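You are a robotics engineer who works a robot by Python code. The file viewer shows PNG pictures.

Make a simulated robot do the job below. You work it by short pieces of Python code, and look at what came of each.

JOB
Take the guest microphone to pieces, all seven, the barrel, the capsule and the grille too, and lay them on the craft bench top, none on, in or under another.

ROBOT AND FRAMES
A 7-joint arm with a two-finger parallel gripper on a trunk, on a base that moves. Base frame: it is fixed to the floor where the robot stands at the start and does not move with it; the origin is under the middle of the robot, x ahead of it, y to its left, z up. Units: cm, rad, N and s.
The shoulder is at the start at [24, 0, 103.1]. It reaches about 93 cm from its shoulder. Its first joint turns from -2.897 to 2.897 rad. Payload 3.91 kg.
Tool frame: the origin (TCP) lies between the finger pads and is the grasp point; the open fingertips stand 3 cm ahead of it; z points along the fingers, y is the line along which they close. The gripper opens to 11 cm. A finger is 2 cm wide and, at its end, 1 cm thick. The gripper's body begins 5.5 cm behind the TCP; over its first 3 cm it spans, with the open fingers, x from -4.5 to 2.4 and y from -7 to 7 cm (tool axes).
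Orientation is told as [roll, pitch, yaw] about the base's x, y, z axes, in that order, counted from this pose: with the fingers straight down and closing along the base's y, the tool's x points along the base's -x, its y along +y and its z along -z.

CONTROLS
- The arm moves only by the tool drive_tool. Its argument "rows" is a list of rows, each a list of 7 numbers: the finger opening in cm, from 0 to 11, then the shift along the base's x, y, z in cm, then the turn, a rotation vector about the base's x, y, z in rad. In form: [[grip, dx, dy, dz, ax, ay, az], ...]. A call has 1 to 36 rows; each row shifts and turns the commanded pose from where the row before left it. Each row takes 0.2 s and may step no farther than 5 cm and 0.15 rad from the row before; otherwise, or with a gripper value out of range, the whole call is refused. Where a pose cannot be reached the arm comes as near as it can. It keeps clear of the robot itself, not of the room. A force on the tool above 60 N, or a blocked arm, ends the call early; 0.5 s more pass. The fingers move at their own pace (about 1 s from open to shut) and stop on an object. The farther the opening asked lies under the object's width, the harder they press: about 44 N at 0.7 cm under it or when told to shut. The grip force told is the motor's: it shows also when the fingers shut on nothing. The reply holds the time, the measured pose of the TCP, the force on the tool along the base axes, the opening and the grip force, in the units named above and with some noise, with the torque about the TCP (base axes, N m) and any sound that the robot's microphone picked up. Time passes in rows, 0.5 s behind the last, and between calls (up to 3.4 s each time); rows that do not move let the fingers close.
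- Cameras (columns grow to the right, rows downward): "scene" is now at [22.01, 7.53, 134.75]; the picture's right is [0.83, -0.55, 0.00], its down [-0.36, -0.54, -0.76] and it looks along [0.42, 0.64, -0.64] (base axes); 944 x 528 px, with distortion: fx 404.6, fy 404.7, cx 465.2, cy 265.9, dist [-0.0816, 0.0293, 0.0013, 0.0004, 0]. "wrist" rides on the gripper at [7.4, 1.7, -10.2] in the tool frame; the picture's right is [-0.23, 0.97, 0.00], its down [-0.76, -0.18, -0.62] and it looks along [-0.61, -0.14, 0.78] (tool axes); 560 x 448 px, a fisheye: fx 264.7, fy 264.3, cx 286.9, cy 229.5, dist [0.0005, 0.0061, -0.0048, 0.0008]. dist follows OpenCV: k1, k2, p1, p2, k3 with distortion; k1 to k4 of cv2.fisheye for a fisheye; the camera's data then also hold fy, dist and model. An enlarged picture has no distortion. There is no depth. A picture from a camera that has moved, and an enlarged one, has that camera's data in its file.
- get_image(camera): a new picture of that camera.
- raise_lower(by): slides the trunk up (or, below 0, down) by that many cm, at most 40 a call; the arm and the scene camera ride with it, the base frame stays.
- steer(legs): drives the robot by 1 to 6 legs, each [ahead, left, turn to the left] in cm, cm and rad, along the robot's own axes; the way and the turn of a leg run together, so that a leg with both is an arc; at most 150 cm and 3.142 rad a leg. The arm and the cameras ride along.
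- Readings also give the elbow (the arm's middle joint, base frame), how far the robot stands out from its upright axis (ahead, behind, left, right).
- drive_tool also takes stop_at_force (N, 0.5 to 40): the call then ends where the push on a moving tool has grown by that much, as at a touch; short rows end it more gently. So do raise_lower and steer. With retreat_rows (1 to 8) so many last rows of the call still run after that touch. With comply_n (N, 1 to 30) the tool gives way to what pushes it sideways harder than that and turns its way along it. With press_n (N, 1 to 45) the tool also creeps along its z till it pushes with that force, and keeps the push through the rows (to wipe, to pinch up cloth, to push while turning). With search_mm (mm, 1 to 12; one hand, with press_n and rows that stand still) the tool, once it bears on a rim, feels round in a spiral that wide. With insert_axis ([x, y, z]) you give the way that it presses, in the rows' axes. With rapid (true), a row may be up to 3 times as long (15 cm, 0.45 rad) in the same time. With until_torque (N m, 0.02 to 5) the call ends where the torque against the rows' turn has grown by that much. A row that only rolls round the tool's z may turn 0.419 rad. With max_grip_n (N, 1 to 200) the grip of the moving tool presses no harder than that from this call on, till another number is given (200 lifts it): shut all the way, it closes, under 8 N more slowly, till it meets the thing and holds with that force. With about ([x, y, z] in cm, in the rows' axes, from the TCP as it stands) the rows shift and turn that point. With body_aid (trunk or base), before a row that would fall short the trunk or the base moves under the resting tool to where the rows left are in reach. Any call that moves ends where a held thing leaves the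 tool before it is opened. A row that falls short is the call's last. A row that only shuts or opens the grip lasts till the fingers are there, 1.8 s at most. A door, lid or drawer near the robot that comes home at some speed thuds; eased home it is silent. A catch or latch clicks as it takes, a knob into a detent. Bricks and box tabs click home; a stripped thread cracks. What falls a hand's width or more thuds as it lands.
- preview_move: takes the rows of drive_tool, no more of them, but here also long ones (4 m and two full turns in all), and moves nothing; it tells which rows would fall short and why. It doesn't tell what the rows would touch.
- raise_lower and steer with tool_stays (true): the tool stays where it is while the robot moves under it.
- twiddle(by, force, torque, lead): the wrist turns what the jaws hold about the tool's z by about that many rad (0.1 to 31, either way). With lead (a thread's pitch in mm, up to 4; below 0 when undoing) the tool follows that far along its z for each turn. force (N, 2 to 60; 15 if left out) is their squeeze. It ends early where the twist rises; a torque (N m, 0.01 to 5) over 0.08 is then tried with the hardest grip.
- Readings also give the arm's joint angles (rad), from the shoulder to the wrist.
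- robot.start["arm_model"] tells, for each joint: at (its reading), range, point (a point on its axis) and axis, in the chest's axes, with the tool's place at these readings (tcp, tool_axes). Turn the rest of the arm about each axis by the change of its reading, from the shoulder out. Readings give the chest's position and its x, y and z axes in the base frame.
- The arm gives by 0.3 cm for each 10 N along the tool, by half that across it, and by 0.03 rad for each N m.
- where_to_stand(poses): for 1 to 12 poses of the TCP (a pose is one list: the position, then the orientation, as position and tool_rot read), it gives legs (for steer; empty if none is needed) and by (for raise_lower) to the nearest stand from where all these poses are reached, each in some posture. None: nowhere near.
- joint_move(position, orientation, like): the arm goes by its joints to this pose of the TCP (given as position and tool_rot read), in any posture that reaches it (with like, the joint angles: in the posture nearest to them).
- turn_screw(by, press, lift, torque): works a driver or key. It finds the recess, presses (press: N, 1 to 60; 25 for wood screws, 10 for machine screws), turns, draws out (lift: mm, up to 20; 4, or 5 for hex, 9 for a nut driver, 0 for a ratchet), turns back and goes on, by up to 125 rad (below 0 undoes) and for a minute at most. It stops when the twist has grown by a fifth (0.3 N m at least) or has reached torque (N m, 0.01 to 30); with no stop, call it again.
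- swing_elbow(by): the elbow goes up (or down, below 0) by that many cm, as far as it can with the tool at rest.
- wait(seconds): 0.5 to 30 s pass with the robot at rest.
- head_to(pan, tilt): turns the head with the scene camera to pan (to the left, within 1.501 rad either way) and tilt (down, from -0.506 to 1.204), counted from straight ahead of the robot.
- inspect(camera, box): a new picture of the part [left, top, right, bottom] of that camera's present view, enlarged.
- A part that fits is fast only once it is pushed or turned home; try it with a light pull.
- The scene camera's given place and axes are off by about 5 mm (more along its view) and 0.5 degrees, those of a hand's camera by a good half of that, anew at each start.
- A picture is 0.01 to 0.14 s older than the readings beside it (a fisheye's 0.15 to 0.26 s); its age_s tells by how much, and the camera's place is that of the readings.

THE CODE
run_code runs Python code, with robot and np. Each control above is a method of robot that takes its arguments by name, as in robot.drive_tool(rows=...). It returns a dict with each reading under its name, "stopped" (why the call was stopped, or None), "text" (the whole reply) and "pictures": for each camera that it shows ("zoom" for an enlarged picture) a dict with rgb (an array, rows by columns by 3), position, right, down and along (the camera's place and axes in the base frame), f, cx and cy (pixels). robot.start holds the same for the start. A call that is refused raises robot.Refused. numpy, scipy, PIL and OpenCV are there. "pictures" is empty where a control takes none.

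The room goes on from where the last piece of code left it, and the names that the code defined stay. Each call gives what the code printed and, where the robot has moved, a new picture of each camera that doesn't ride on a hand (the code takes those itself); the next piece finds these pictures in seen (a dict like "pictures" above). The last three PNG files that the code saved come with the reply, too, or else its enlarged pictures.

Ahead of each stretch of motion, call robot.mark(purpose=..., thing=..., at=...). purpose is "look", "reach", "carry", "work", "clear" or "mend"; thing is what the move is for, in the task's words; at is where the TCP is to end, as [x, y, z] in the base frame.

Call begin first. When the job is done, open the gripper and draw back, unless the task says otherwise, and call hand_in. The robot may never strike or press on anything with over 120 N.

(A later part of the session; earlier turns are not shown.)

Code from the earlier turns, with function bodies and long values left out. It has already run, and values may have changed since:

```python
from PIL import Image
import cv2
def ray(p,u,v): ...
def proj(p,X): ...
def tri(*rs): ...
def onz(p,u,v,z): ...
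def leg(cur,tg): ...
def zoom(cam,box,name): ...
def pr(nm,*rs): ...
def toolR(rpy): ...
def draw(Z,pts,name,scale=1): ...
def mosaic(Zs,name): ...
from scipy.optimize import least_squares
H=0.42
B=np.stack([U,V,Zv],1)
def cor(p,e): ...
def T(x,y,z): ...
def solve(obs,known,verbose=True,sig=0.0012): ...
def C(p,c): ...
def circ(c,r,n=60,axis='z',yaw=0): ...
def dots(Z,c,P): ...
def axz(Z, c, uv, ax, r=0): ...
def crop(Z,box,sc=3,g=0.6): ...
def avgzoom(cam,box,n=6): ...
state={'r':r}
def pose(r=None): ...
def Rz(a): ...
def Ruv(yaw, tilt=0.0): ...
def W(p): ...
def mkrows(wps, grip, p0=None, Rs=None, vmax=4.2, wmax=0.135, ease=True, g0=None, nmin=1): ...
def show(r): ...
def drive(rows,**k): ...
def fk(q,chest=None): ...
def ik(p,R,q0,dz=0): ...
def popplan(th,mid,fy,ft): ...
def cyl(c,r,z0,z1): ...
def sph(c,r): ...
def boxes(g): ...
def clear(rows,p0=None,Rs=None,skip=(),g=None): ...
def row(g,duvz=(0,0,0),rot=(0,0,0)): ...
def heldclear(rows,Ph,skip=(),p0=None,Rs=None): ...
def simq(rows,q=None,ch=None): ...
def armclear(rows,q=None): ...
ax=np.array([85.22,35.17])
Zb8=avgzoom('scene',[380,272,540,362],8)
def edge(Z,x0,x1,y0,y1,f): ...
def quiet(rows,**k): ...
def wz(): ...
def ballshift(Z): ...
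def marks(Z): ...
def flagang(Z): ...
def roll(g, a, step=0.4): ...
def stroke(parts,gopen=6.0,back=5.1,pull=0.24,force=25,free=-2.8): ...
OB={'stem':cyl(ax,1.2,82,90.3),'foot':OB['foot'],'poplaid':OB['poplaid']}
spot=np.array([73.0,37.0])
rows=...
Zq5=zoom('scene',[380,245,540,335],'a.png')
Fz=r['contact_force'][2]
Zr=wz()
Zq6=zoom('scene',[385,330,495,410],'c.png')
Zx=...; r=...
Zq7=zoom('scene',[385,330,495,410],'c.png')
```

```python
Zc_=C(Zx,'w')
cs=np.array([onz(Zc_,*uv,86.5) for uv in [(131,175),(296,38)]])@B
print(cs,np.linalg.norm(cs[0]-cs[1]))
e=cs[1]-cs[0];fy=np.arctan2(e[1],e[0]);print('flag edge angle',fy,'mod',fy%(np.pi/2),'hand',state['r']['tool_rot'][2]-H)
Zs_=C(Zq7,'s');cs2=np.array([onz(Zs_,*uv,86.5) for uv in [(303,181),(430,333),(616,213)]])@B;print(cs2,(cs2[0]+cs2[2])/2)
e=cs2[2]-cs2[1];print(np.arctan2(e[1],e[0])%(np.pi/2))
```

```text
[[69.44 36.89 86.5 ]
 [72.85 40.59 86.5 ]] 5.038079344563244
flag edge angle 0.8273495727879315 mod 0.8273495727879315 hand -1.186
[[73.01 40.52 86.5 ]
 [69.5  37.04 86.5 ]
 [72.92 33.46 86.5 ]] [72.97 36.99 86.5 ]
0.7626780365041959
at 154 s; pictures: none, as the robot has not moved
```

```python
ax=np.array([85.29,35.22])
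p,R=pose();yh=state['r']['tool_rot'][2]-H
tg=ax-4.22*np.array([np.cos(0.8),np.sin(0.8)])
pcmd=p-[0,0,state['r']['contact_force'][2]/24+0.1]   # where the arm is told to be while it presses
robot.mark(purpose='carry',thing='barrel of the guest microphone',at=W([tg[0],tg[1],95.15]).tolist())
r=quiet([row(0,(0,0,0.5)),row(0,(0,0,0.9)),row(0,(0,0,0.9))])
p,R=pose();print(p@B)
Rv=Ruv(yh)
rows=mkrows([(W([74.2,36.2,96.2]),Rv),(W([80.6,32.0,96.3]),Rv),(W([tg[0],tg[1],95.9]),Rv)],0,vmax=2.5)
ca=np.array([[2.5*x,2.5*y] for x,y in [(1,t) for t in np.linspace(-1,1,9)]+[(-1,t) for t in np.linspace(-1,1,9)]+[(t,1) for t in np.linspace(-1,1,9)]+[(t,-1) for t in np.linspace(-1,1,9)]])@Rz(0.8)[:2,:2].T
Pun=np.vstack([cyl([0,0],1.6,-13.1,-4)]+[np.c_[ca,np.full(len(ca),z)]@B.T for z in(-10.6,-9.6,-8.6,-7.6,-6.6)])@R
OB['stem']=cyl(ax,1.2,82,90.1)
print(len(rows));clear(rows,g=4.9);heldclear(rows,Pun);armclear(rows)
```

```text
yaw -0.758 z 94.23 F [-0.05  0.13 -2.6 ] Tz 0.02 w 4.86 ff 42.4 None []
[72.96 37.13 94.23]
7
{'stem': (2.8, 'f1', 6)}
held {'bench': (1.4, 0), 'stem': (0.5, 6), 'foot': (0.8, 6)}
arm axis {} end q [ 0.95  1.84 -1.37  1.98 -1.25  1.64 -0.89] elbow [ 62.26   2.41 112.75]
at 155 s; pictures: scene
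```

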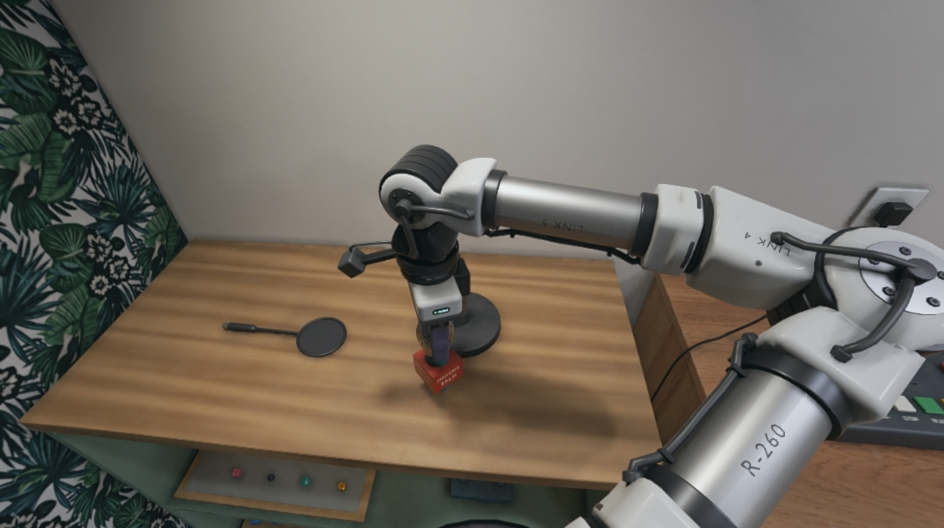

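```python
r=drive(rows)
if r['stopped'] is None:
    r=quiet([row(0,(0,0,-0.25))]*6,stop_at_force=4)
Zr=wz();Zq8=zoom('scene',[400,265,530,365],'c.png');Image.fromarray(Zr['rgb']).save('a.png')
```

```text
t 157.3 uvz [82.34 32.02 95.89] rot [0.0, -0.001, -0.763] F [-0.95  0.32 -2.6 ] T [0.   0.01 0.02] w 4.86 ff 42.7 
  q [0.951, 1.833, -1.372, 1.983, -1.251, 1.641, -0.888] elbow [ 62.24   2.3  112.83] stopped None
  > joints allow a turn about the tool's z of: [4.014, -2.094]
  > stops so far: 1
yaw -0.764 z 94.99 F [ 0.54 -0.02 -2.4 ] Tz 0.0 w 4.86 ff 42.4 stopped in row 6: the force on the tool changed by as much as was aske []
at 159 s; pictures: scene, c.png, a.png
```

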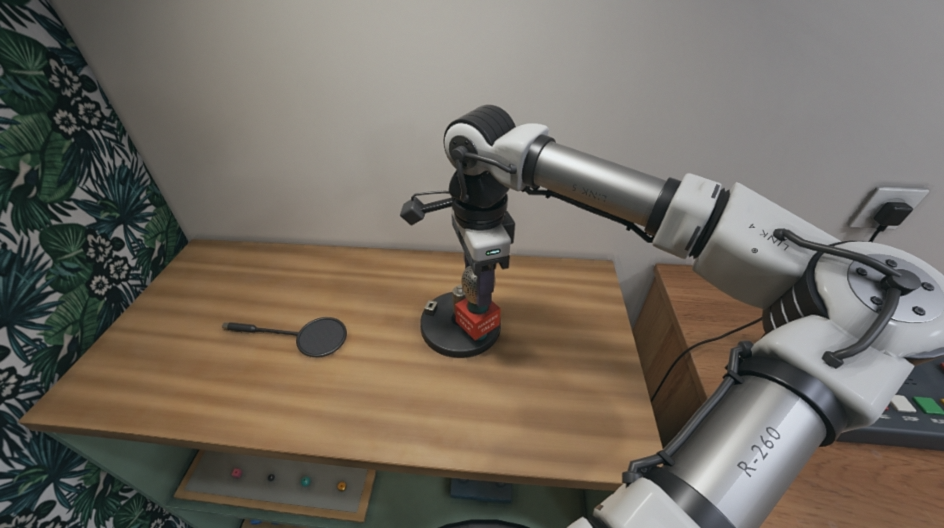

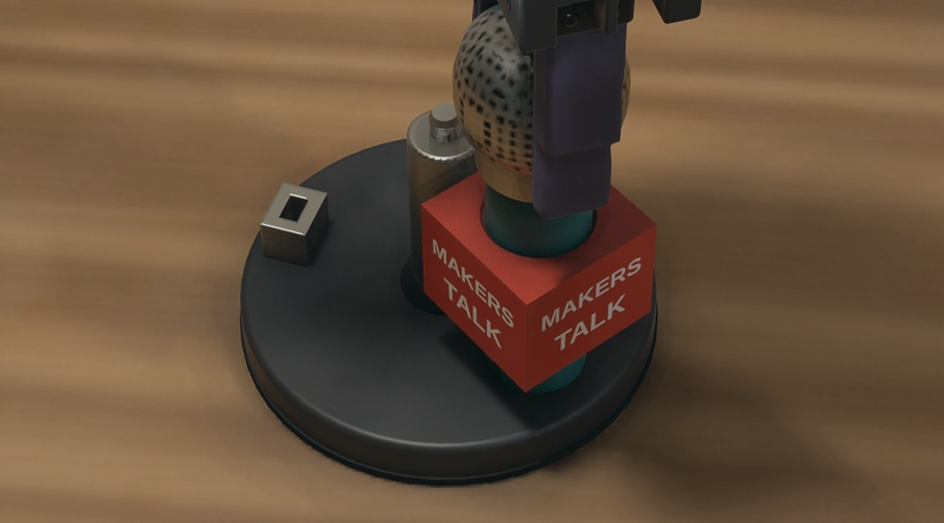

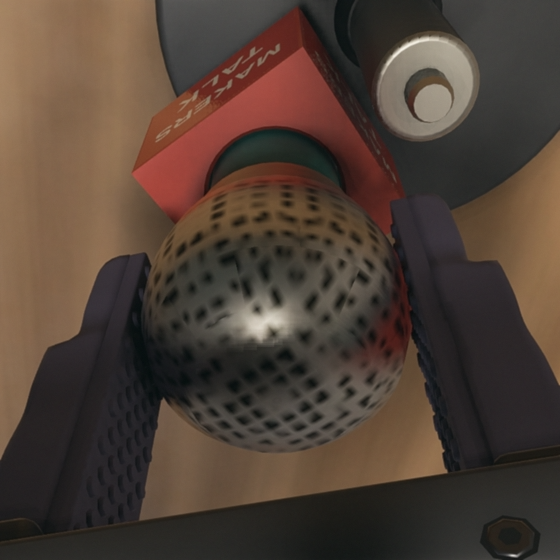

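```python
robot.mark(purpose='work',thing='grille of the guest microphone',at=pose()[0].tolist())
r=quiet([row(0,(0,0,-0.39))]*4)
ims=[wz()['rgb']]
def flagcorner(im):
    a=cv2.cvtColor(ims[0],cv2.COLOR_RGB2GRAY).astype(np.float32);b=cv2.cvtColor(im,cv2.COLOR_RGB2GRAY).astype(np.float32)
    m=cv2.matchTemplate(b[40:200,110:300],a[80:150,155:240],cv2.TM_CCOEFF_NORMED);k=np.unravel_index(m.argmax(),m.shape);return int(k[1]-45),int(k[0]-40),round(float(m.max()),2)
if r['stopped'] is None:
    for a in (0.2,0.25,0.15,0.15):
        r=quiet([row(0,(0,0,0),(0,0,a/4))]*4,until_torque=0.8)
        Zx=wz();ims.append(Zx['rgb']);fc=flagcorner(Zx['rgb']);print('  ball',ballshift(Zx),'flag',fc)
        if r['stopped'] or np.hypot(fc[0],fc[1])>9 or 'heard' in r['text']: break
Zq9=zoom('scene',[400,265,530,365],'c.png');Image.fromarray(np.hstack([ims[0],ims[-1]])).save('a.png')
```

```text
yaw -0.765 z 94.96 F [ 1.34 -0.93 31.8 ] Tz 0.01 w 4.86 ff 42.6 None []
yaw -0.571 z 94.9 F [-0.81  1.13 30.8 ] Tz -0.2 w 4.86 ff 42.3 None []
  ball (0, 0, 0.98) flag (-2, 0, 0.87)
yaw -0.324 z 94.87 F [-0.06 -0.63 31.3 ] Tz -0.21 w 4.85 ff 42.2 None []
  ball (2, 2, 0.98) flag (-1, -1, 0.62)
yaw -0.17 z 94.86 F [ 0.21  1.44 30.6 ] Tz -0.2 w 4.85 ff 42.3 None []
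  ball (2, 3, 0.96) flag (-1, -2, 0.47)
yaw -0.023 z 94.86 F [-2.03 -0.63 29.  ] Tz -0.17 w 4.85 ff 41.2 None []
  ball (3, 3, 0.95) flag (-45, -20, 0.32)
at 164 s; pictures: scene, c.png, a.png
```

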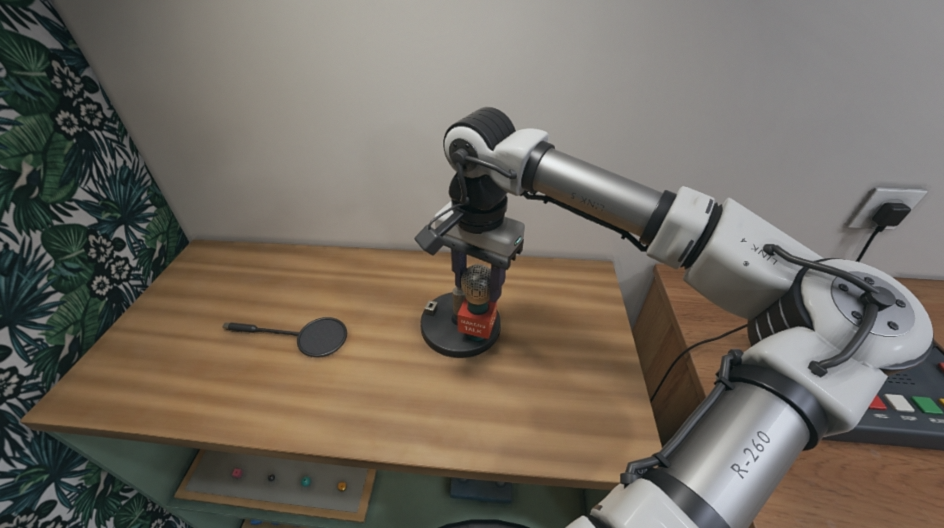

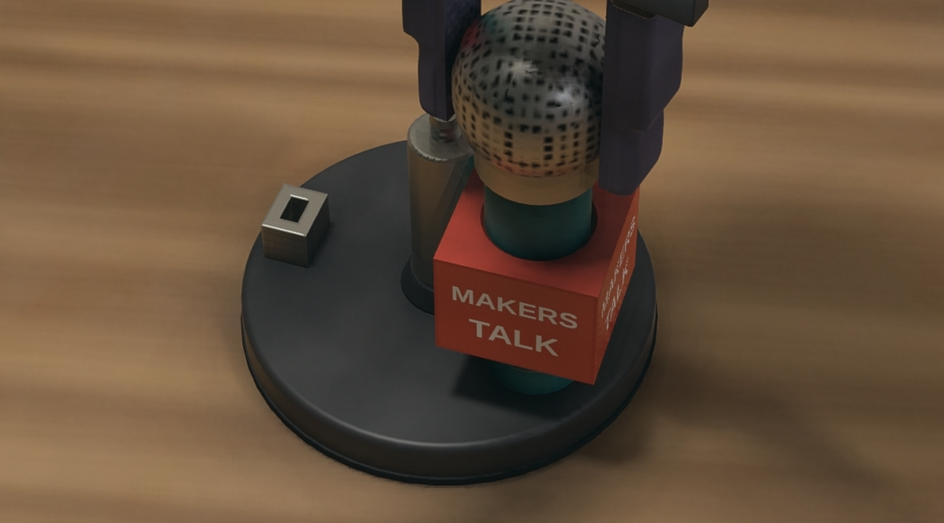

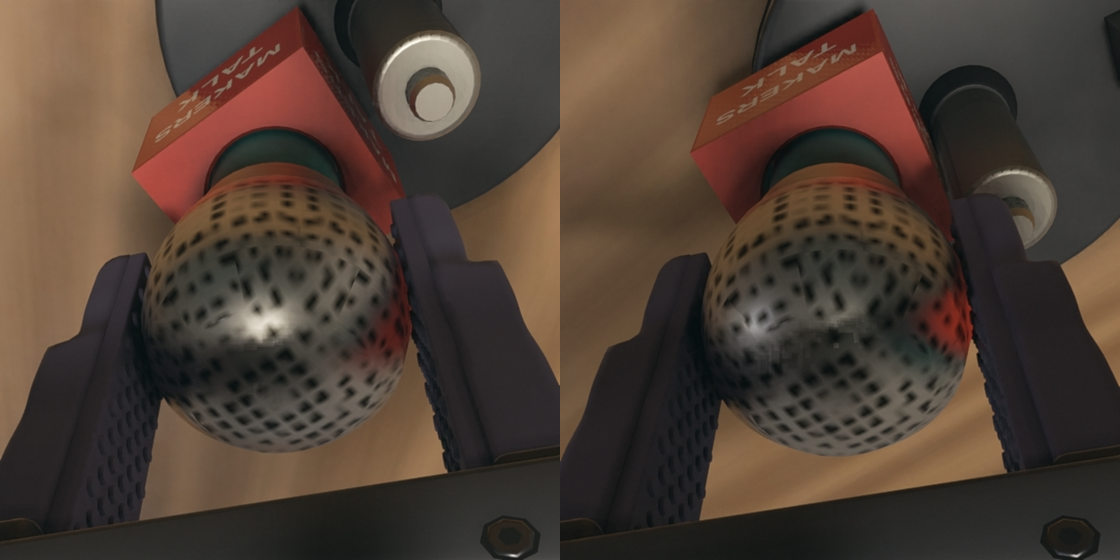

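```python
Zm=avgzoom('scene',[400,280,540,359],6);Zmw=avgzoom('wrist',[200,110,380,290],3)
def fitcirc(Z,c,c0,z,rad,angs,chan,w=6,fixr=False):
    # refine a horizontal circle from edge points found along the normals
    Zc=C(Z,c);im=cv2.GaussianBlur(chan(Z['rgb'].astype(np.float32)),(0,0),1.0);c0=np.array(c0,float)
    from scipy.ndimage import map_coordinates
    for it in range(3):
        P=[]
        for a in angs:
            dv=np.array([np.cos(a),np.sin(a),0]);q0,q1=proj(Zc,[W([c0[0],c0[1],z]+rad*dv),W([c0[0],c0[1],z]+(rad+0.05)*dv)])
            nv=(q1-q0)/np.linalg.norm(q1-q0);ts=np.arange(-w,w+.01,0.25);pp=q0+ts[:,None]*nv
            g=np.abs(np.gradient(map_coordinates(im,[pp[:,1],pp[:,0]],order=1)));g=np.convolve(g,np.ones(5),'same');P.append(onz(Zc,*pp[g.argmax()],z)@B)
        P=np.array(P)[:,:2]
        so=least_squares(lambda x:np.linalg.norm(P-x[:2],axis=1)-(rad if fixr else x[2]),[*c0,rad],loss='soft_l1',f_scale=0.02);c0=so.x[:2];rad=rad if fixr else so.x[2]
    return c0,rad,float(np.std(so.fun))
cf=fitcirc(Zm,'s',ax,81.75,6.9,np.radians(np.r_[np.arange(5,60,4)]),lambda im:im[...,0],w=12,fixr=True);print('foot back edge',cf)
cb=fitcirc(Zm,'s',[82.3,32.1],82.0,1.6,np.radians(np.arange(125,235,5)),lambda im:im[...,1]-im[...,0],w=12,fixr=True);print('barrel bottom',cb)
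cs_=fitcirc(Zm,'s',ax,82.0,1.55,np.radians(np.arange(90,165,5)),lambda im:im.sum(2),w=10,fixr=True);print('boss',cs_)
ct=fitcirc(Zm,'s',ax,89.0,1.2,np.radians(np.arange(30,130,5)),lambda im:im.sum(2),w=10,fixr=True);print('stem top',ct)
im=dots(Zm,'s',np.vstack([circ([*cb[0],82],1.6,30),circ([*cs_[0],82],1.55,30),circ([*ct[0],89],1.2,24)]))
Image.fromarray(cv2.resize(im[60:480,300:700],None,fx=2.4,fy=2.4,interpolation=cv2.INTER_CUBIC)).save('a.png')
def ballfit(Z,c0=(277,320),rp=134):
    from scipy.ndimage import map_coordinates
    Zc=C(Z,'w');im=cv2.GaussianBlur(Z['rgb'].astype(np.float32),(0,0),1.0);D=[]
    for a in np.radians(np.r_[np.arange(35,150,4),np.arange(200,232,4),np.arange(308,335,4)]):
        nv=np.array([np.cos(a),np.sin(a)]);ts=np.arange(rp-14,rp+14,0.25);pp=np.array(c0)+ts[:,None]*nv
        g=sum(np.abs(np.gradient(map_coordinates(im[...,k],[pp[:,1],pp[:,0]],order=1))) for k in range(3));D.append(ray(Zc,*pp[np.convolve(g,np.ones(5),'same').argmax()])[1])
    D=np.array(D);o=Zc['position'];d0=ray(Zc,*c0)[1]
    so=least_squares(lambda x:np.linalg.norm(np.cross(x-o,D),axis=1)-2.48,o+d0*13.5,loss='cauchy',f_scale=0.02);return so.x@B
print('ball',ballfit(Zmw),'tcp',pose()[0]@B)
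```

```text
foot back edge (array([84.97, 35.22]), 6.9, 0.17197212925675381)
barrel bottom (array([82.17, 32.12]), 1.6, 0.06146401587947553)
boss (array([84.96, 35.27]), 1.55, 0.0028310773251942816)
stem top (array([84.74, 35.14]), 1.2, 0.10291353380664624)
ball [82.29 32.21 93.92] tcp [82.33 32.09 94.86]
at 164 s; pictures: a.png
```

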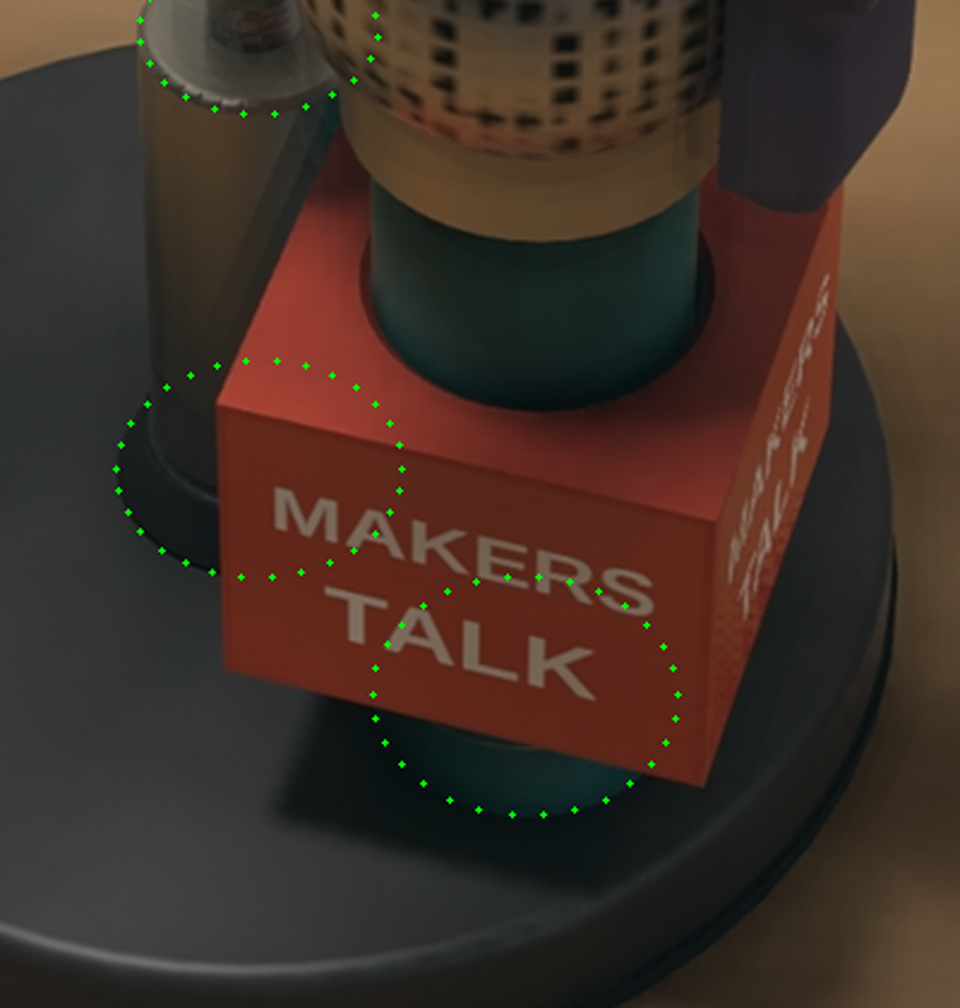

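```python
print('stud by wrist',onz(C(Zr,'w'),433,102,90.05)@B,onz(C(Zr,'w'),427,87,89.0)@B,'ball then',ballfit(Zr))
robot.mark(purpose='mend',thing='barrel of the guest microphone, back onto the stem',at=W([85.2,35.22,102.4]).tolist())
r=quiet([row(0,(0,0,0.55)),row(0,(-0.05,-0.05,0.8)),row(0,(-0.25,-0.25,0.8))])
p,R=pose();yh=r['tool_rot'][2]-H;pu=p@B
rows=mkrows([(W([pu[0]-0.1,pu[1]-0.1,102.5]),Ruv(yh+0.15)),(W([pu[0]+0.8,pu[1]+0.9,104.3]),Ruv(yh+0.5)),(W([85.2,35.22,103.9]),Ruv(yh+1.0))],0,vmax=3)
Pun=np.vstack([cyl([0,0],1.6,-12.9,-4)])@R
heldclear(rows,Pun);clear(rows,g=4.9);armclear(rows)
pv=robot.preview_move(rows=rows)['text'];print(pv)
if 'every row' in pv:
    r=drive(rows)
Zm2=avgzoom('scene',[390,250,530,329],4);Image.fromarray(crop(Zm2,(300,60,660,400),2.6,0.7)).save('a.png')
```

```text
stud by wrist [85.04 35.33 90.05] [85.09 35.32 89.  ] ball then [82.24 32.03 93.87]
yaw -0.016 z 95.63 F [ 0.2  -0.53 -2.9 ] Tz 0.0 w 4.85 ff 42.5 None []
held {'bench': (3.1, 0), 'stem': (1.0, 10), 'foot': (1.2, 0)}
{'stem': (2.9, 'f1', 0)}
arm axis {} end q [ 0.76  1.78 -1.17  1.76 -1.28  1.91 -2.61] elbow [ 66.88   6.67 111.29]
every row is in reach
t 168.0 uvz [ 85.25  35.1  103.86] rot [0.004, -0.001, 0.982] F [-0.1  -0.72 -1.8 ] T [0.03 0.01 0.  ] w 4.85 ff 42.0 
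  q [0.792, 1.854, -1.237, 1.765, -1.215, 1.826, -2.635] elbow [ 65.65   6.26 113.81] stopped None
  > joints allow a turn about the tool's z of: [5.76, -0.349]
  > stops so far: 1
at 168 s; pictures: scene, a.png
```

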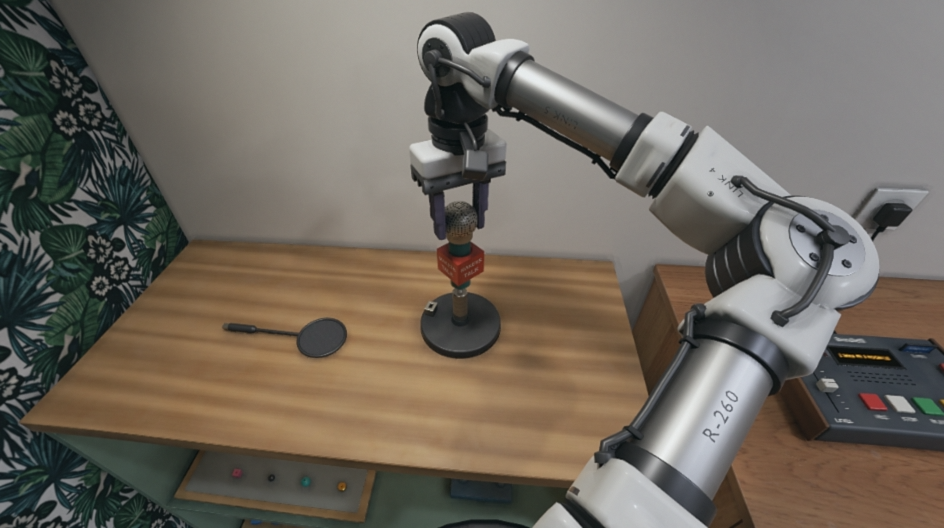

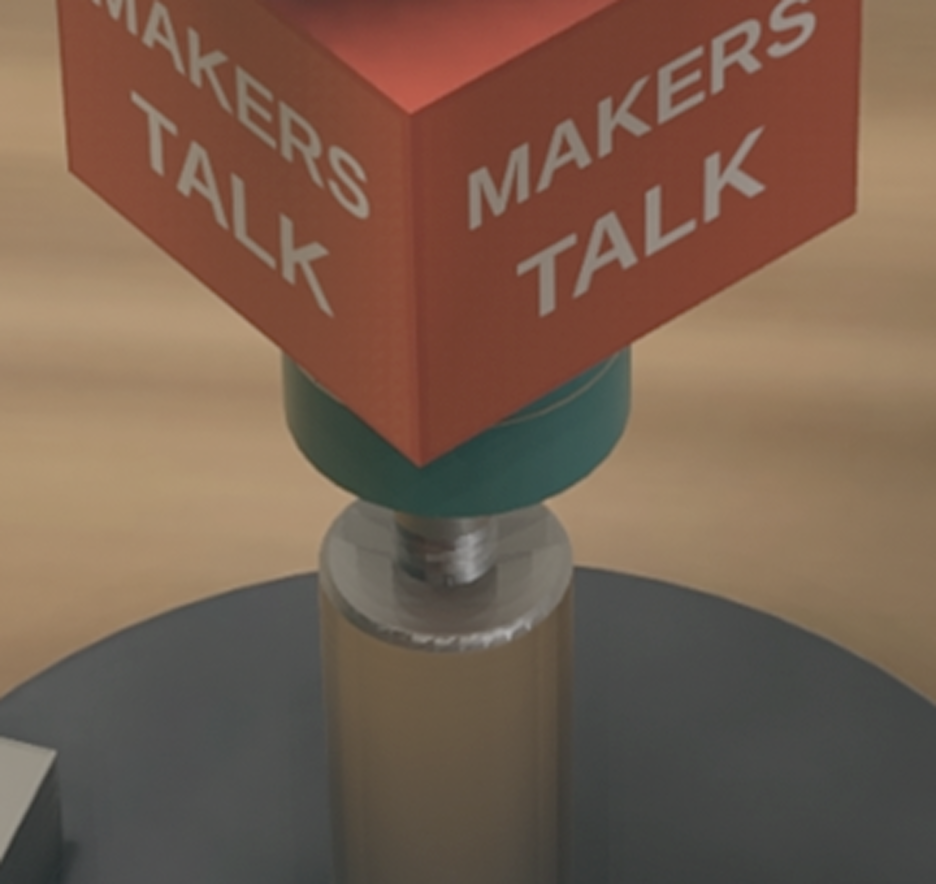

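```python
def offs(Z,zb):
    cb=fitcirc(Z,'s',[85.0,35.2],zb,1.6,np.radians(np.r_[np.arange(105,165,4),np.arange(205,275,4)]),lambda im:im[...,1]-im[...,0],w=12,fixr=True)
    cs=fitcirc(Z,'s',[85.0,35.25],82.0,1.55,np.radians(np.arange(100,275,6)),lambda im:im.sum(2),w=7,fixr=True)
    print(cb,cs,cb[0]-cs[0]);return cb[0]-cs[0]
o1=offs(Zq5,104.0-13.46);o2=offs(Zm2,103.86-12.89);print(o1-o2)
print(ballfit(wz()),pose()[0]@B)
```

```text
(array([85.27, 35.25]), 1.6, 0.009060112739740013) (array([84.95, 35.26]), 1.55, 0.016792904170600618) [ 0.33 -0.01]
(array([84.94, 35.09]), 1.6, 0.009549300928348364) (array([84.94, 35.25]), 1.55, 0.029428825158079285) [-0.   -0.16]
[0.33 0.16]
[ 85.15  35.07 102.95] [ 85.25  35.1  103.86]
at 168 s; pictures: 258_zoom.png
```

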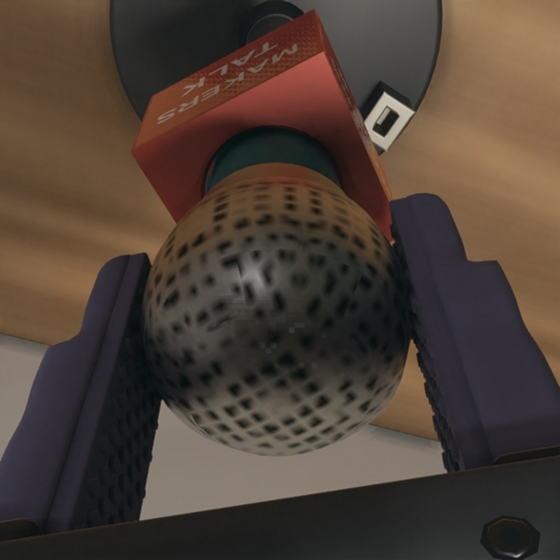

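```python
r=quiet([row(0,(0.02,0.16,-0.3))]+[row(0,(0,0,-0.25))]*7,stop_at_force=4,max_grip_n=25)
show(r)
Zm3=avgzoom('scene',[390,250,530,329],4);Image.fromarray(crop(Zm3,(300,60,660,400),2.6,0.7)).save('a.png')
o3=offs(Zm3,r['position'][2]-12.89)
```

```text
yaw 0.985 z 102.35 F [ 0.08 -0.8  -1.7 ] Tz 0.03 w 4.85 ff 27.4 stopped in row 8: the force on the tool changed by as much as was aske []
t 170.1 uvz [ 85.31  35.19 102.35] rot [0.003, -0.001, 0.985] F [ 0.08 -0.8  -1.7 ] T [-0.03  0.    0.03] w 4.85 ff 27.4 
  q [0.792, 1.834, -1.257, 1.785, -1.234, 1.806, -2.63] elbow [ 65.96   6.44 113.15] stopped stopped in row 8: the force on the tool changed by as much as was asked; the commanded pose now lies on the row's line, as far along as the tool got
  > joints allow a turn about the tool's z of: [5.76, -0.349]
  > stops so far: 1
  > stopped in row 8: the force on the tool changed by as much as was asked; the commanded pose now lies on the row's line, as far along as the tool got
(array([85.1 , 35.26]), 1.6, 0.01147933931499865) (array([84.94, 35.26]), 1.55, 0.03655049285717685) [0.17 0.01]
at 170 s; pictures: scene, a.png
```

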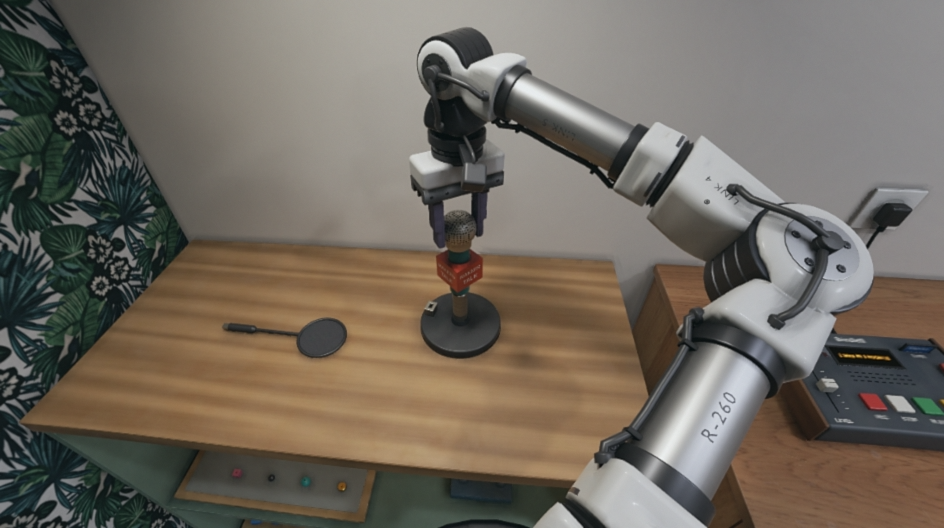

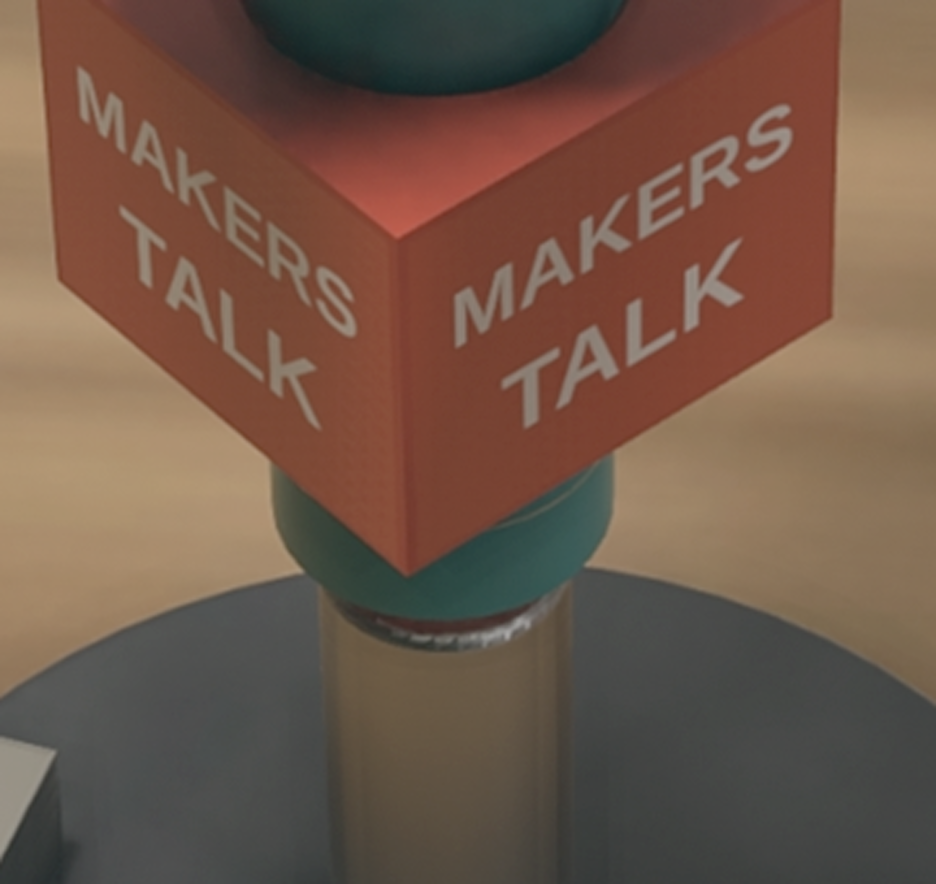

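```python
robot.mark(purpose='mend',thing='barrel of the guest microphone, back onto the stem',at=W([85.25,35.22,101.85]).tolist())
r=quiet([row(0,(0,0,-0.27))]+roll(0,-5.3),until_torque=0.2)
show(r)
Zm4=avgzoom('scene',[390,250,530,329],4)
Image.fromarray(np.hstack([crop(Zm3,(400,200,560,340),3,0.7),crop(Zm4,(400,200,560,340),3,0.7)])).save('a.png')
```

```text
yaw 1.965 z 102.28 F [ 3.72 -2.21  2.8 ] Tz 0.04 w 4.85 ff 27.2 None []
t 173.7 uvz [ 85.24  35.25 102.28] rot [0.002, 0.003, 1.965] F [ 3.72 -2.21  2.8 ] T [0.01 0.04 0.04] w 4.85 ff 27.2 
  q [0.827, 1.965, -1.358, 1.787, -1.14, 1.682, 2.625] elbow [ 64.07   6.53 117.2 ] stopped None
  > joints allow a turn about the tool's z of: [0.349, -5.585]
  > stops so far: 1
at 174 s; pictures: scene, a.png
```

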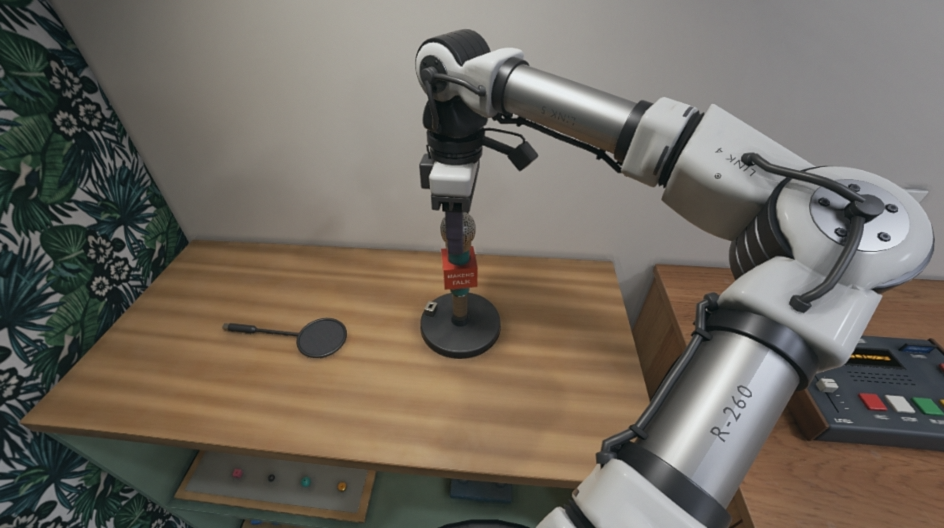

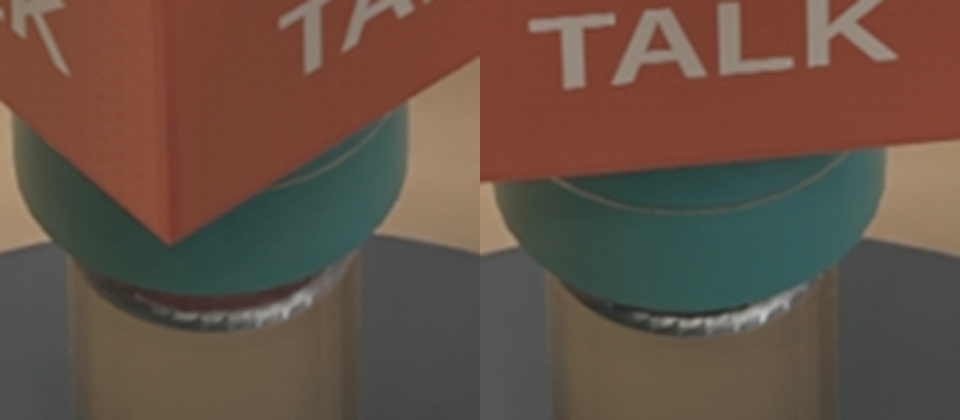

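```python
tot=5.3
for k in range(3):
    F=np.array(state['r']['contact_force'])@B
    r=quiet([row(0,(0.008*F[0],0.008*F[1],F[2]/24)),row(6.0)]+roll(6.0,5.3)+[row(0)])
    r=quiet([row(0,(0,0,-0.13))]+roll(0,-5.3),until_torque=0.15);tot+=5.3
    if r['stopped'] or 'heard' in r['text']: break
print(tot);show(r)
Zm5=avgzoom('scene',[390,250,530,329],4)
Image.fromarray(np.hstack([crop(Zm4,(400,200,560,340),3,0.7),crop(Zm5,(400,200,560,340),3,0.7)])).save('a.png')
```

```text
yaw 0.987 z 102.29 F [ 0.77 -1.22 -0.3 ] Tz 0.01 w 4.81 ff 16.8 None []
yaw 1.965 z 102.21 F [ 0.61 -2.79  1.7 ] Tz 0.01 w 4.81 ff 25.6 None []
yaw 0.983 z 102.36 F [ 0.28 -0.35  0.3 ] Tz -0.02 w 4.77 ff 21.9 None []
yaw 1.961 z 102.09 F [ 1.94 -2.29  1.7 ] Tz -0.01 w 4.77 ff 21.6 None []
yaw 0.99 z 102.09 F [ 0.85 -1.04 -0.4 ] Tz -0.01 w 4.85 ff 21.6 None []
yaw 1.963 z 101.97 F [ 0.29 -3.52 -0.3 ] Tz 0.03 w 4.84 ff 25.7 None []
21.2
t 200.2 uvz [ 85.31  35.13 101.97] rot [0.005, 0.004, 1.963] F [ 0.29 -3.52 -0.3 ] T [-0.01  0.    0.03] w 4.84 ff 25.7 
  q [0.826, 1.963, -1.368, 1.789, -1.14, 1.677, 2.623] elbow [ 64.27   6.49 117.49] stopped None
  > joints allow a turn about the tool's z of: [0.349, -5.585]
  > stops so far: 1
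at 200 s; pictures: scene, a.png
```

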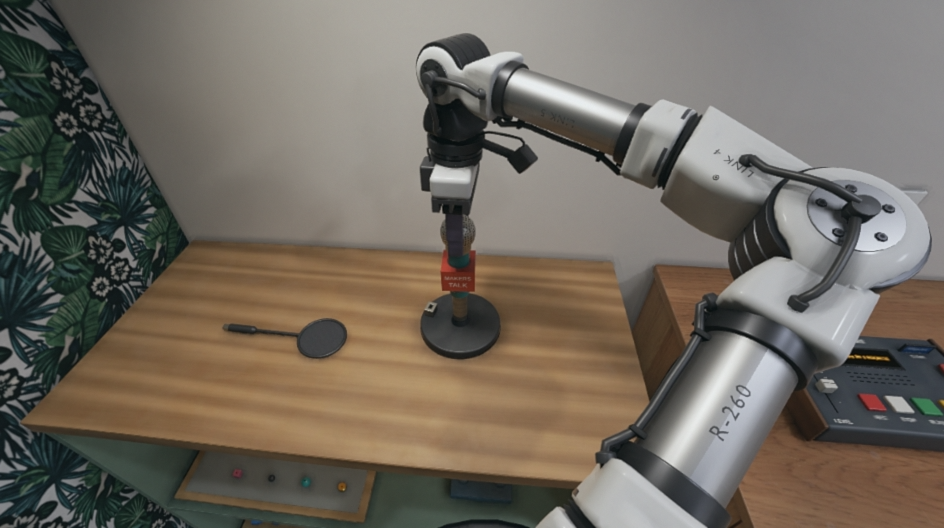

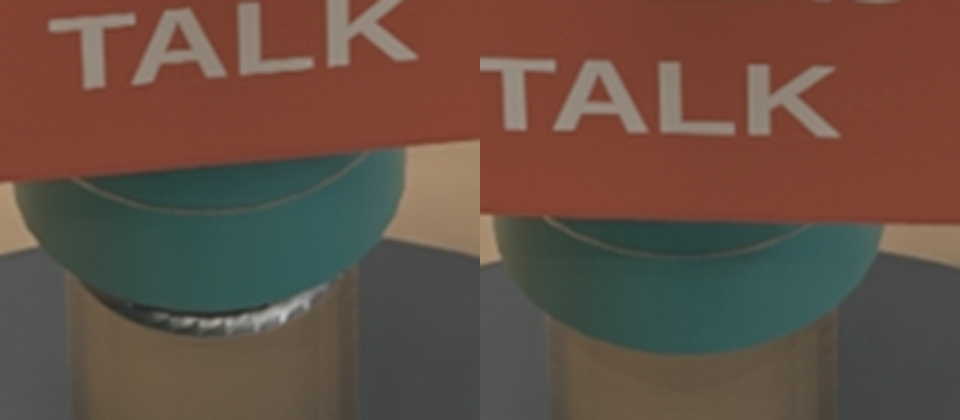

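```python
F=np.array(state['r']['contact_force'])@B
r=quiet([row(0,(0.008*F[0],0.008*F[1],F[2]/24)),row(6.0)]+roll(6.0,5.3)+[row(0)])
ya=r['tool_rot'][2]
r=quiet([row(0,(0,0,-0.13))]+roll(0,-2.8)[:-1]+[row(0,(0,0,0),(0,0,-0.2))]*3+[row(0,(0,0,0),(0,0,-0.14))]*15,until_torque=0.13)
print('turned',(ya-r['tool_rot'][2])%(2*np.pi));show(r)
```

```text
yaw 0.983 z 102.0 F [-0.44  0.74 -0.2 ] Tz 0.02 w 4.88 ff 26.0 None []
yaw -2.705 z 102.0 F [0.4  0.15 1.  ] Tz -0.17 w 4.85 ff 26.2 stopped in row 16: the torque grew by the amount asked; the commanded  []
turned 3.688
t 209.3 uvz [ 85.33  35.35 102.  ] rot [0.006, -0.001, -2.705] F [0.4  0.15 1.  ] T [-0.01  0.02 -0.17] w 4.85 ff 26.2 
  q [0.829, 1.97, -1.368, 1.789, -1.138, 1.67, 1.007] elbow [ 64.22   6.63 117.58] stopped stopped in row 16: the torque grew by the amount asked; the commanded pose is now the measured one
  > joints allow a turn about the tool's z of: [2.094, -4.014]
  > stops so far: 1
  > stopped in row 16: the torque grew by the amount asked; the commanded pose is now the measured one
at 209 s; pictures: scene
```

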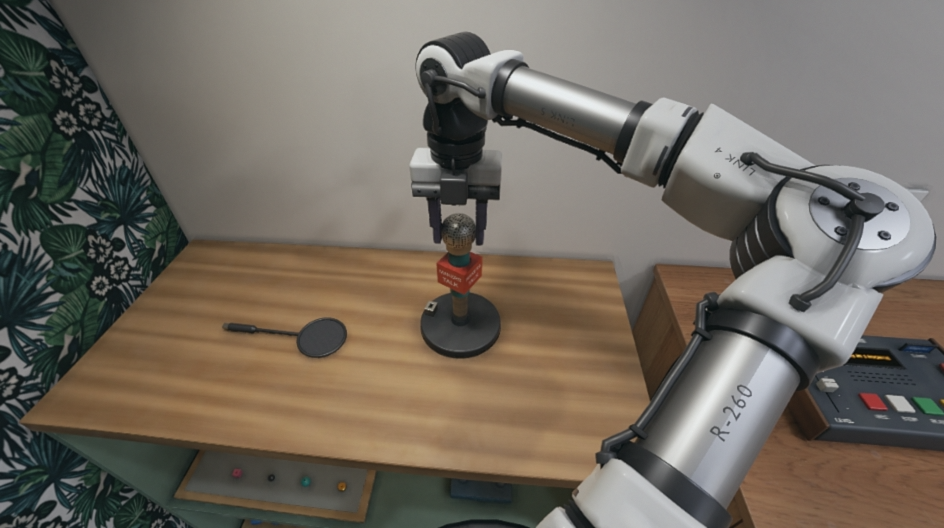

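```python
def flagyaw(Z,y0=None,zt=95.5):
    # yaw of the flag (uv frame, mod 90 deg) from its outline in a wrist picture
    Zc=C(Z,'w');im=cv2.GaussianBlur(Z['rgb'].astype(np.float32),(0,0),1.0);red=np.clip(((im[...,0]-im[...,1])/(im[...,0]+8)-0.30)/0.14,0,1)
    bl=ballfit(Z);use=np.ones(red.shape,np.uint8);cv2.circle(use,(277,318),150,0,-1);cv2.circle(use,(277,200),85,0,-1);use[190:,385:]=0;use[250:]=0
    def cost(x):
        c=np.array([[2.5*a,2.5*b,z] for a in(-1,1) for b in(-1,1) for z in(zt-4,zt)])@Rz(x[0]).T+[bl[0]+x[1],bl[1]+x[2],0]
        q=proj(Zc,c@B.T);m=np.zeros(red.shape,np.uint8);cv2.fillConvexPoly(m,cv2.convexHull((q*16).astype(np.int32)),255,cv2.LINE_AA,4)
        return float((np.abs(m/255.-red)*use).sum())
    from scipy.optimize import minimize
    if y0 is None: y0=min(np.arange(0,np.pi/2,0.05),key=lambda y:cost([y,0,0]))
    so=minimize(cost,[y0,0,0],method='Nelder-Mead',options=dict(initial_simplex=np.array([y0,0,0])+np.vstack([np.zeros(3),np.diag([0.05,0.1,0.1])]),xatol=1e-3,fatol=1));return so.x[0]
def sockpos():
    Z=robot.inspect(camera='scene',box=[380,272,540,362])['pictures']['zoom'];a=cv2.cvtColor(Zb8['rgb'],cv2.COLOR_RGB2GRAY);b=cv2.cvtColor(Z['rgb'],cv2.COLOR_RGB2GRAY)
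    m=cv2.matchTemplate(b[110:330,230:420],a[165:265,268:350],cv2.TM_CCOEFF_NORMED);k=np.unravel_index(m.argmax(),m.shape);return int(k[1]-38),int(k[0]-55)
Zr=wz();Image.fromarray(Zr['rgb']).save('a.png');fy0=flagyaw(Zr);h0=state['r']['tool_rot'][2];s0=sockpos();print(fy0,s0)
log=[]
for i in range(9):
    r=robot.drive_tool(rows=[row(0,(0,0,-0.002),(0,0,-0.04))]*3);state['r']=r
    dh=(r['tool_rot'][2]-h0+np.pi)%(2*np.pi)-np.pi;Zx=wz();fy=flagyaw(Zx,fy0+dh);sp=sockpos();log.append((dh,r['ft_torque'][2]))
    print('hand',round(dh,3),'Tz',r['ft_torque'][2],'lag',round(fy-fy0-dh,3),'ball',ballshift(Zx),'sock',sp,'F',r['contact_force'],[l for l in r['text'].split('\n') if 'heard' in l])
    if r['ft_torque'][2]>0.5 or fy-fy0-dh>0.045 or 'heard' in r['text'] or abs(sp[1]-s0[1])>9: break
Image.fromarray(np.hstack([Zr['rgb'],Zx['rgb']])).save('a.png')
```

```text
1.100366086960988 (-3, -4)
hand -0.103 Tz 0.23 lag 0.0 ball (0, 0, 1.0) sock (-4, -4) F [0.6, -0.1, -1.0] []
hand -0.231 Tz 0.28 lag -0.002 ball (0, 0, 1.0) sock (-4, -4) F [0.2, -1.0, 0.3] []
hand -0.35 Tz 0.2 lag 0.016 ball (-4, -2, 0.99) sock (-3, -4) F [-1.4, 0.6, -0.2] []
hand -0.458 Tz 0.57 lag 0.119 ball (-16, 6, 0.79) sock (-4, -4) F [2.2, -0.2, -0.2] []
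at 213 s; pictures: scene, a.png
```

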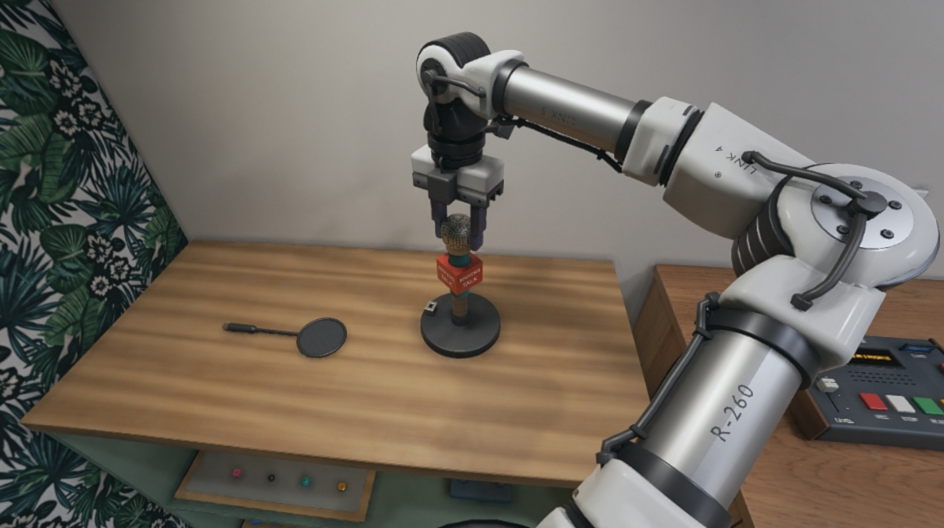

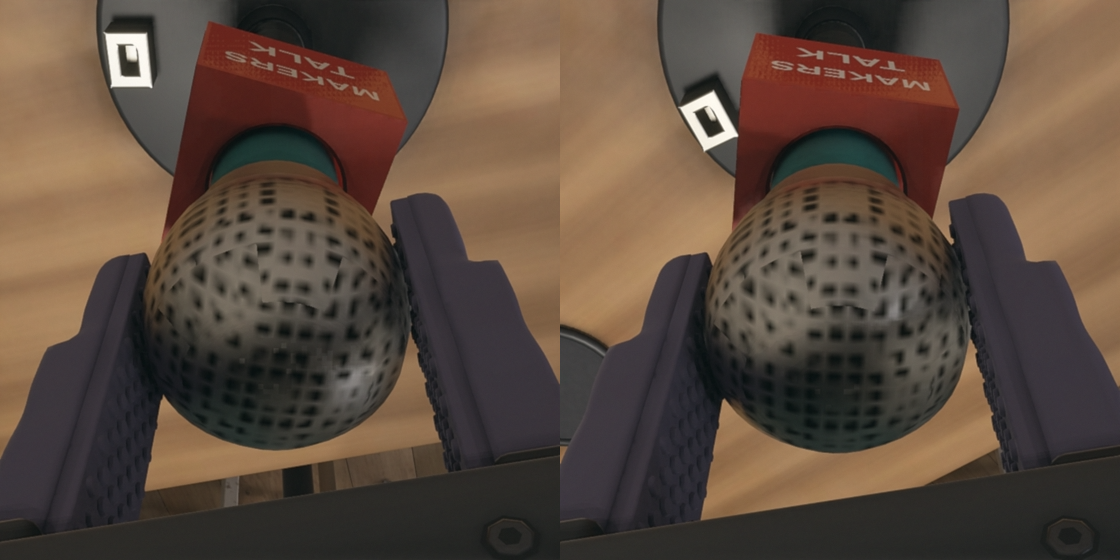

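```python
robot.mark(purpose='work',thing='grille of the guest microphone',at=pose()[0].tolist())
r=quiet([row(0,(0,0,0),(0,0,0.012))],max_grip_n=200)
Zr=wz();fy0=flagyaw(Zr,fy);h0=state['r']['tool_rot'][2]
for i,a in enumerate([0.012,0.008,0.008,0.008,0.008,0.01,0.015,0.03]):
    r=robot.drive_tool(rows=[row(0,(0,0,0),(0,0,a))]);state['r']=r
    dh=(r['tool_rot'][2]-h0+np.pi)%(2*np.pi)-np.pi;Zx=wz();fy=flagyaw(Zx,fy0+dh)
    print('hand',round(dh,3),'Tz',r['ft_torque'][2],'lag',round(fy-fy0-dh,3),'ball',ballshift(Zx),'F',r['contact_force'],[l for l in r['text'].split('\n') if 'heard' in l])
    if fy-fy0>0.025: break
```

```text
yaw 3.12 z 101.99 F [0.88 0.26 0.7 ] Tz 0.33 w 4.76 ff 42.8 None []
hand 0.002 Tz 0.02 lag 0.002 ball (0, 0, 1.0) F [-0.2, 0.7, -0.1] []
hand 0.008 Tz -0.17 lag 0.0 ball (0, 0, 1.0) F [0.7, -0.2, -0.6] []
hand 0.015 Tz -0.26 lag -0.001 ball (0, 0, 1.0) F [-0.7, -0.3, 0.6] []
hand 0.016 Tz -0.28 lag -0.002 ball (0, 0, 1.0) F [0.0, 0.5, 0.0] []
hand 0.025 Tz -0.28 lag 0.002 ball (0, 0, 1.0) F [2.6, 1.4, 0.9] []
at 215 s; pictures: scene, 307_zoom.png, 309_zoom.png, 311_zoom.png
```

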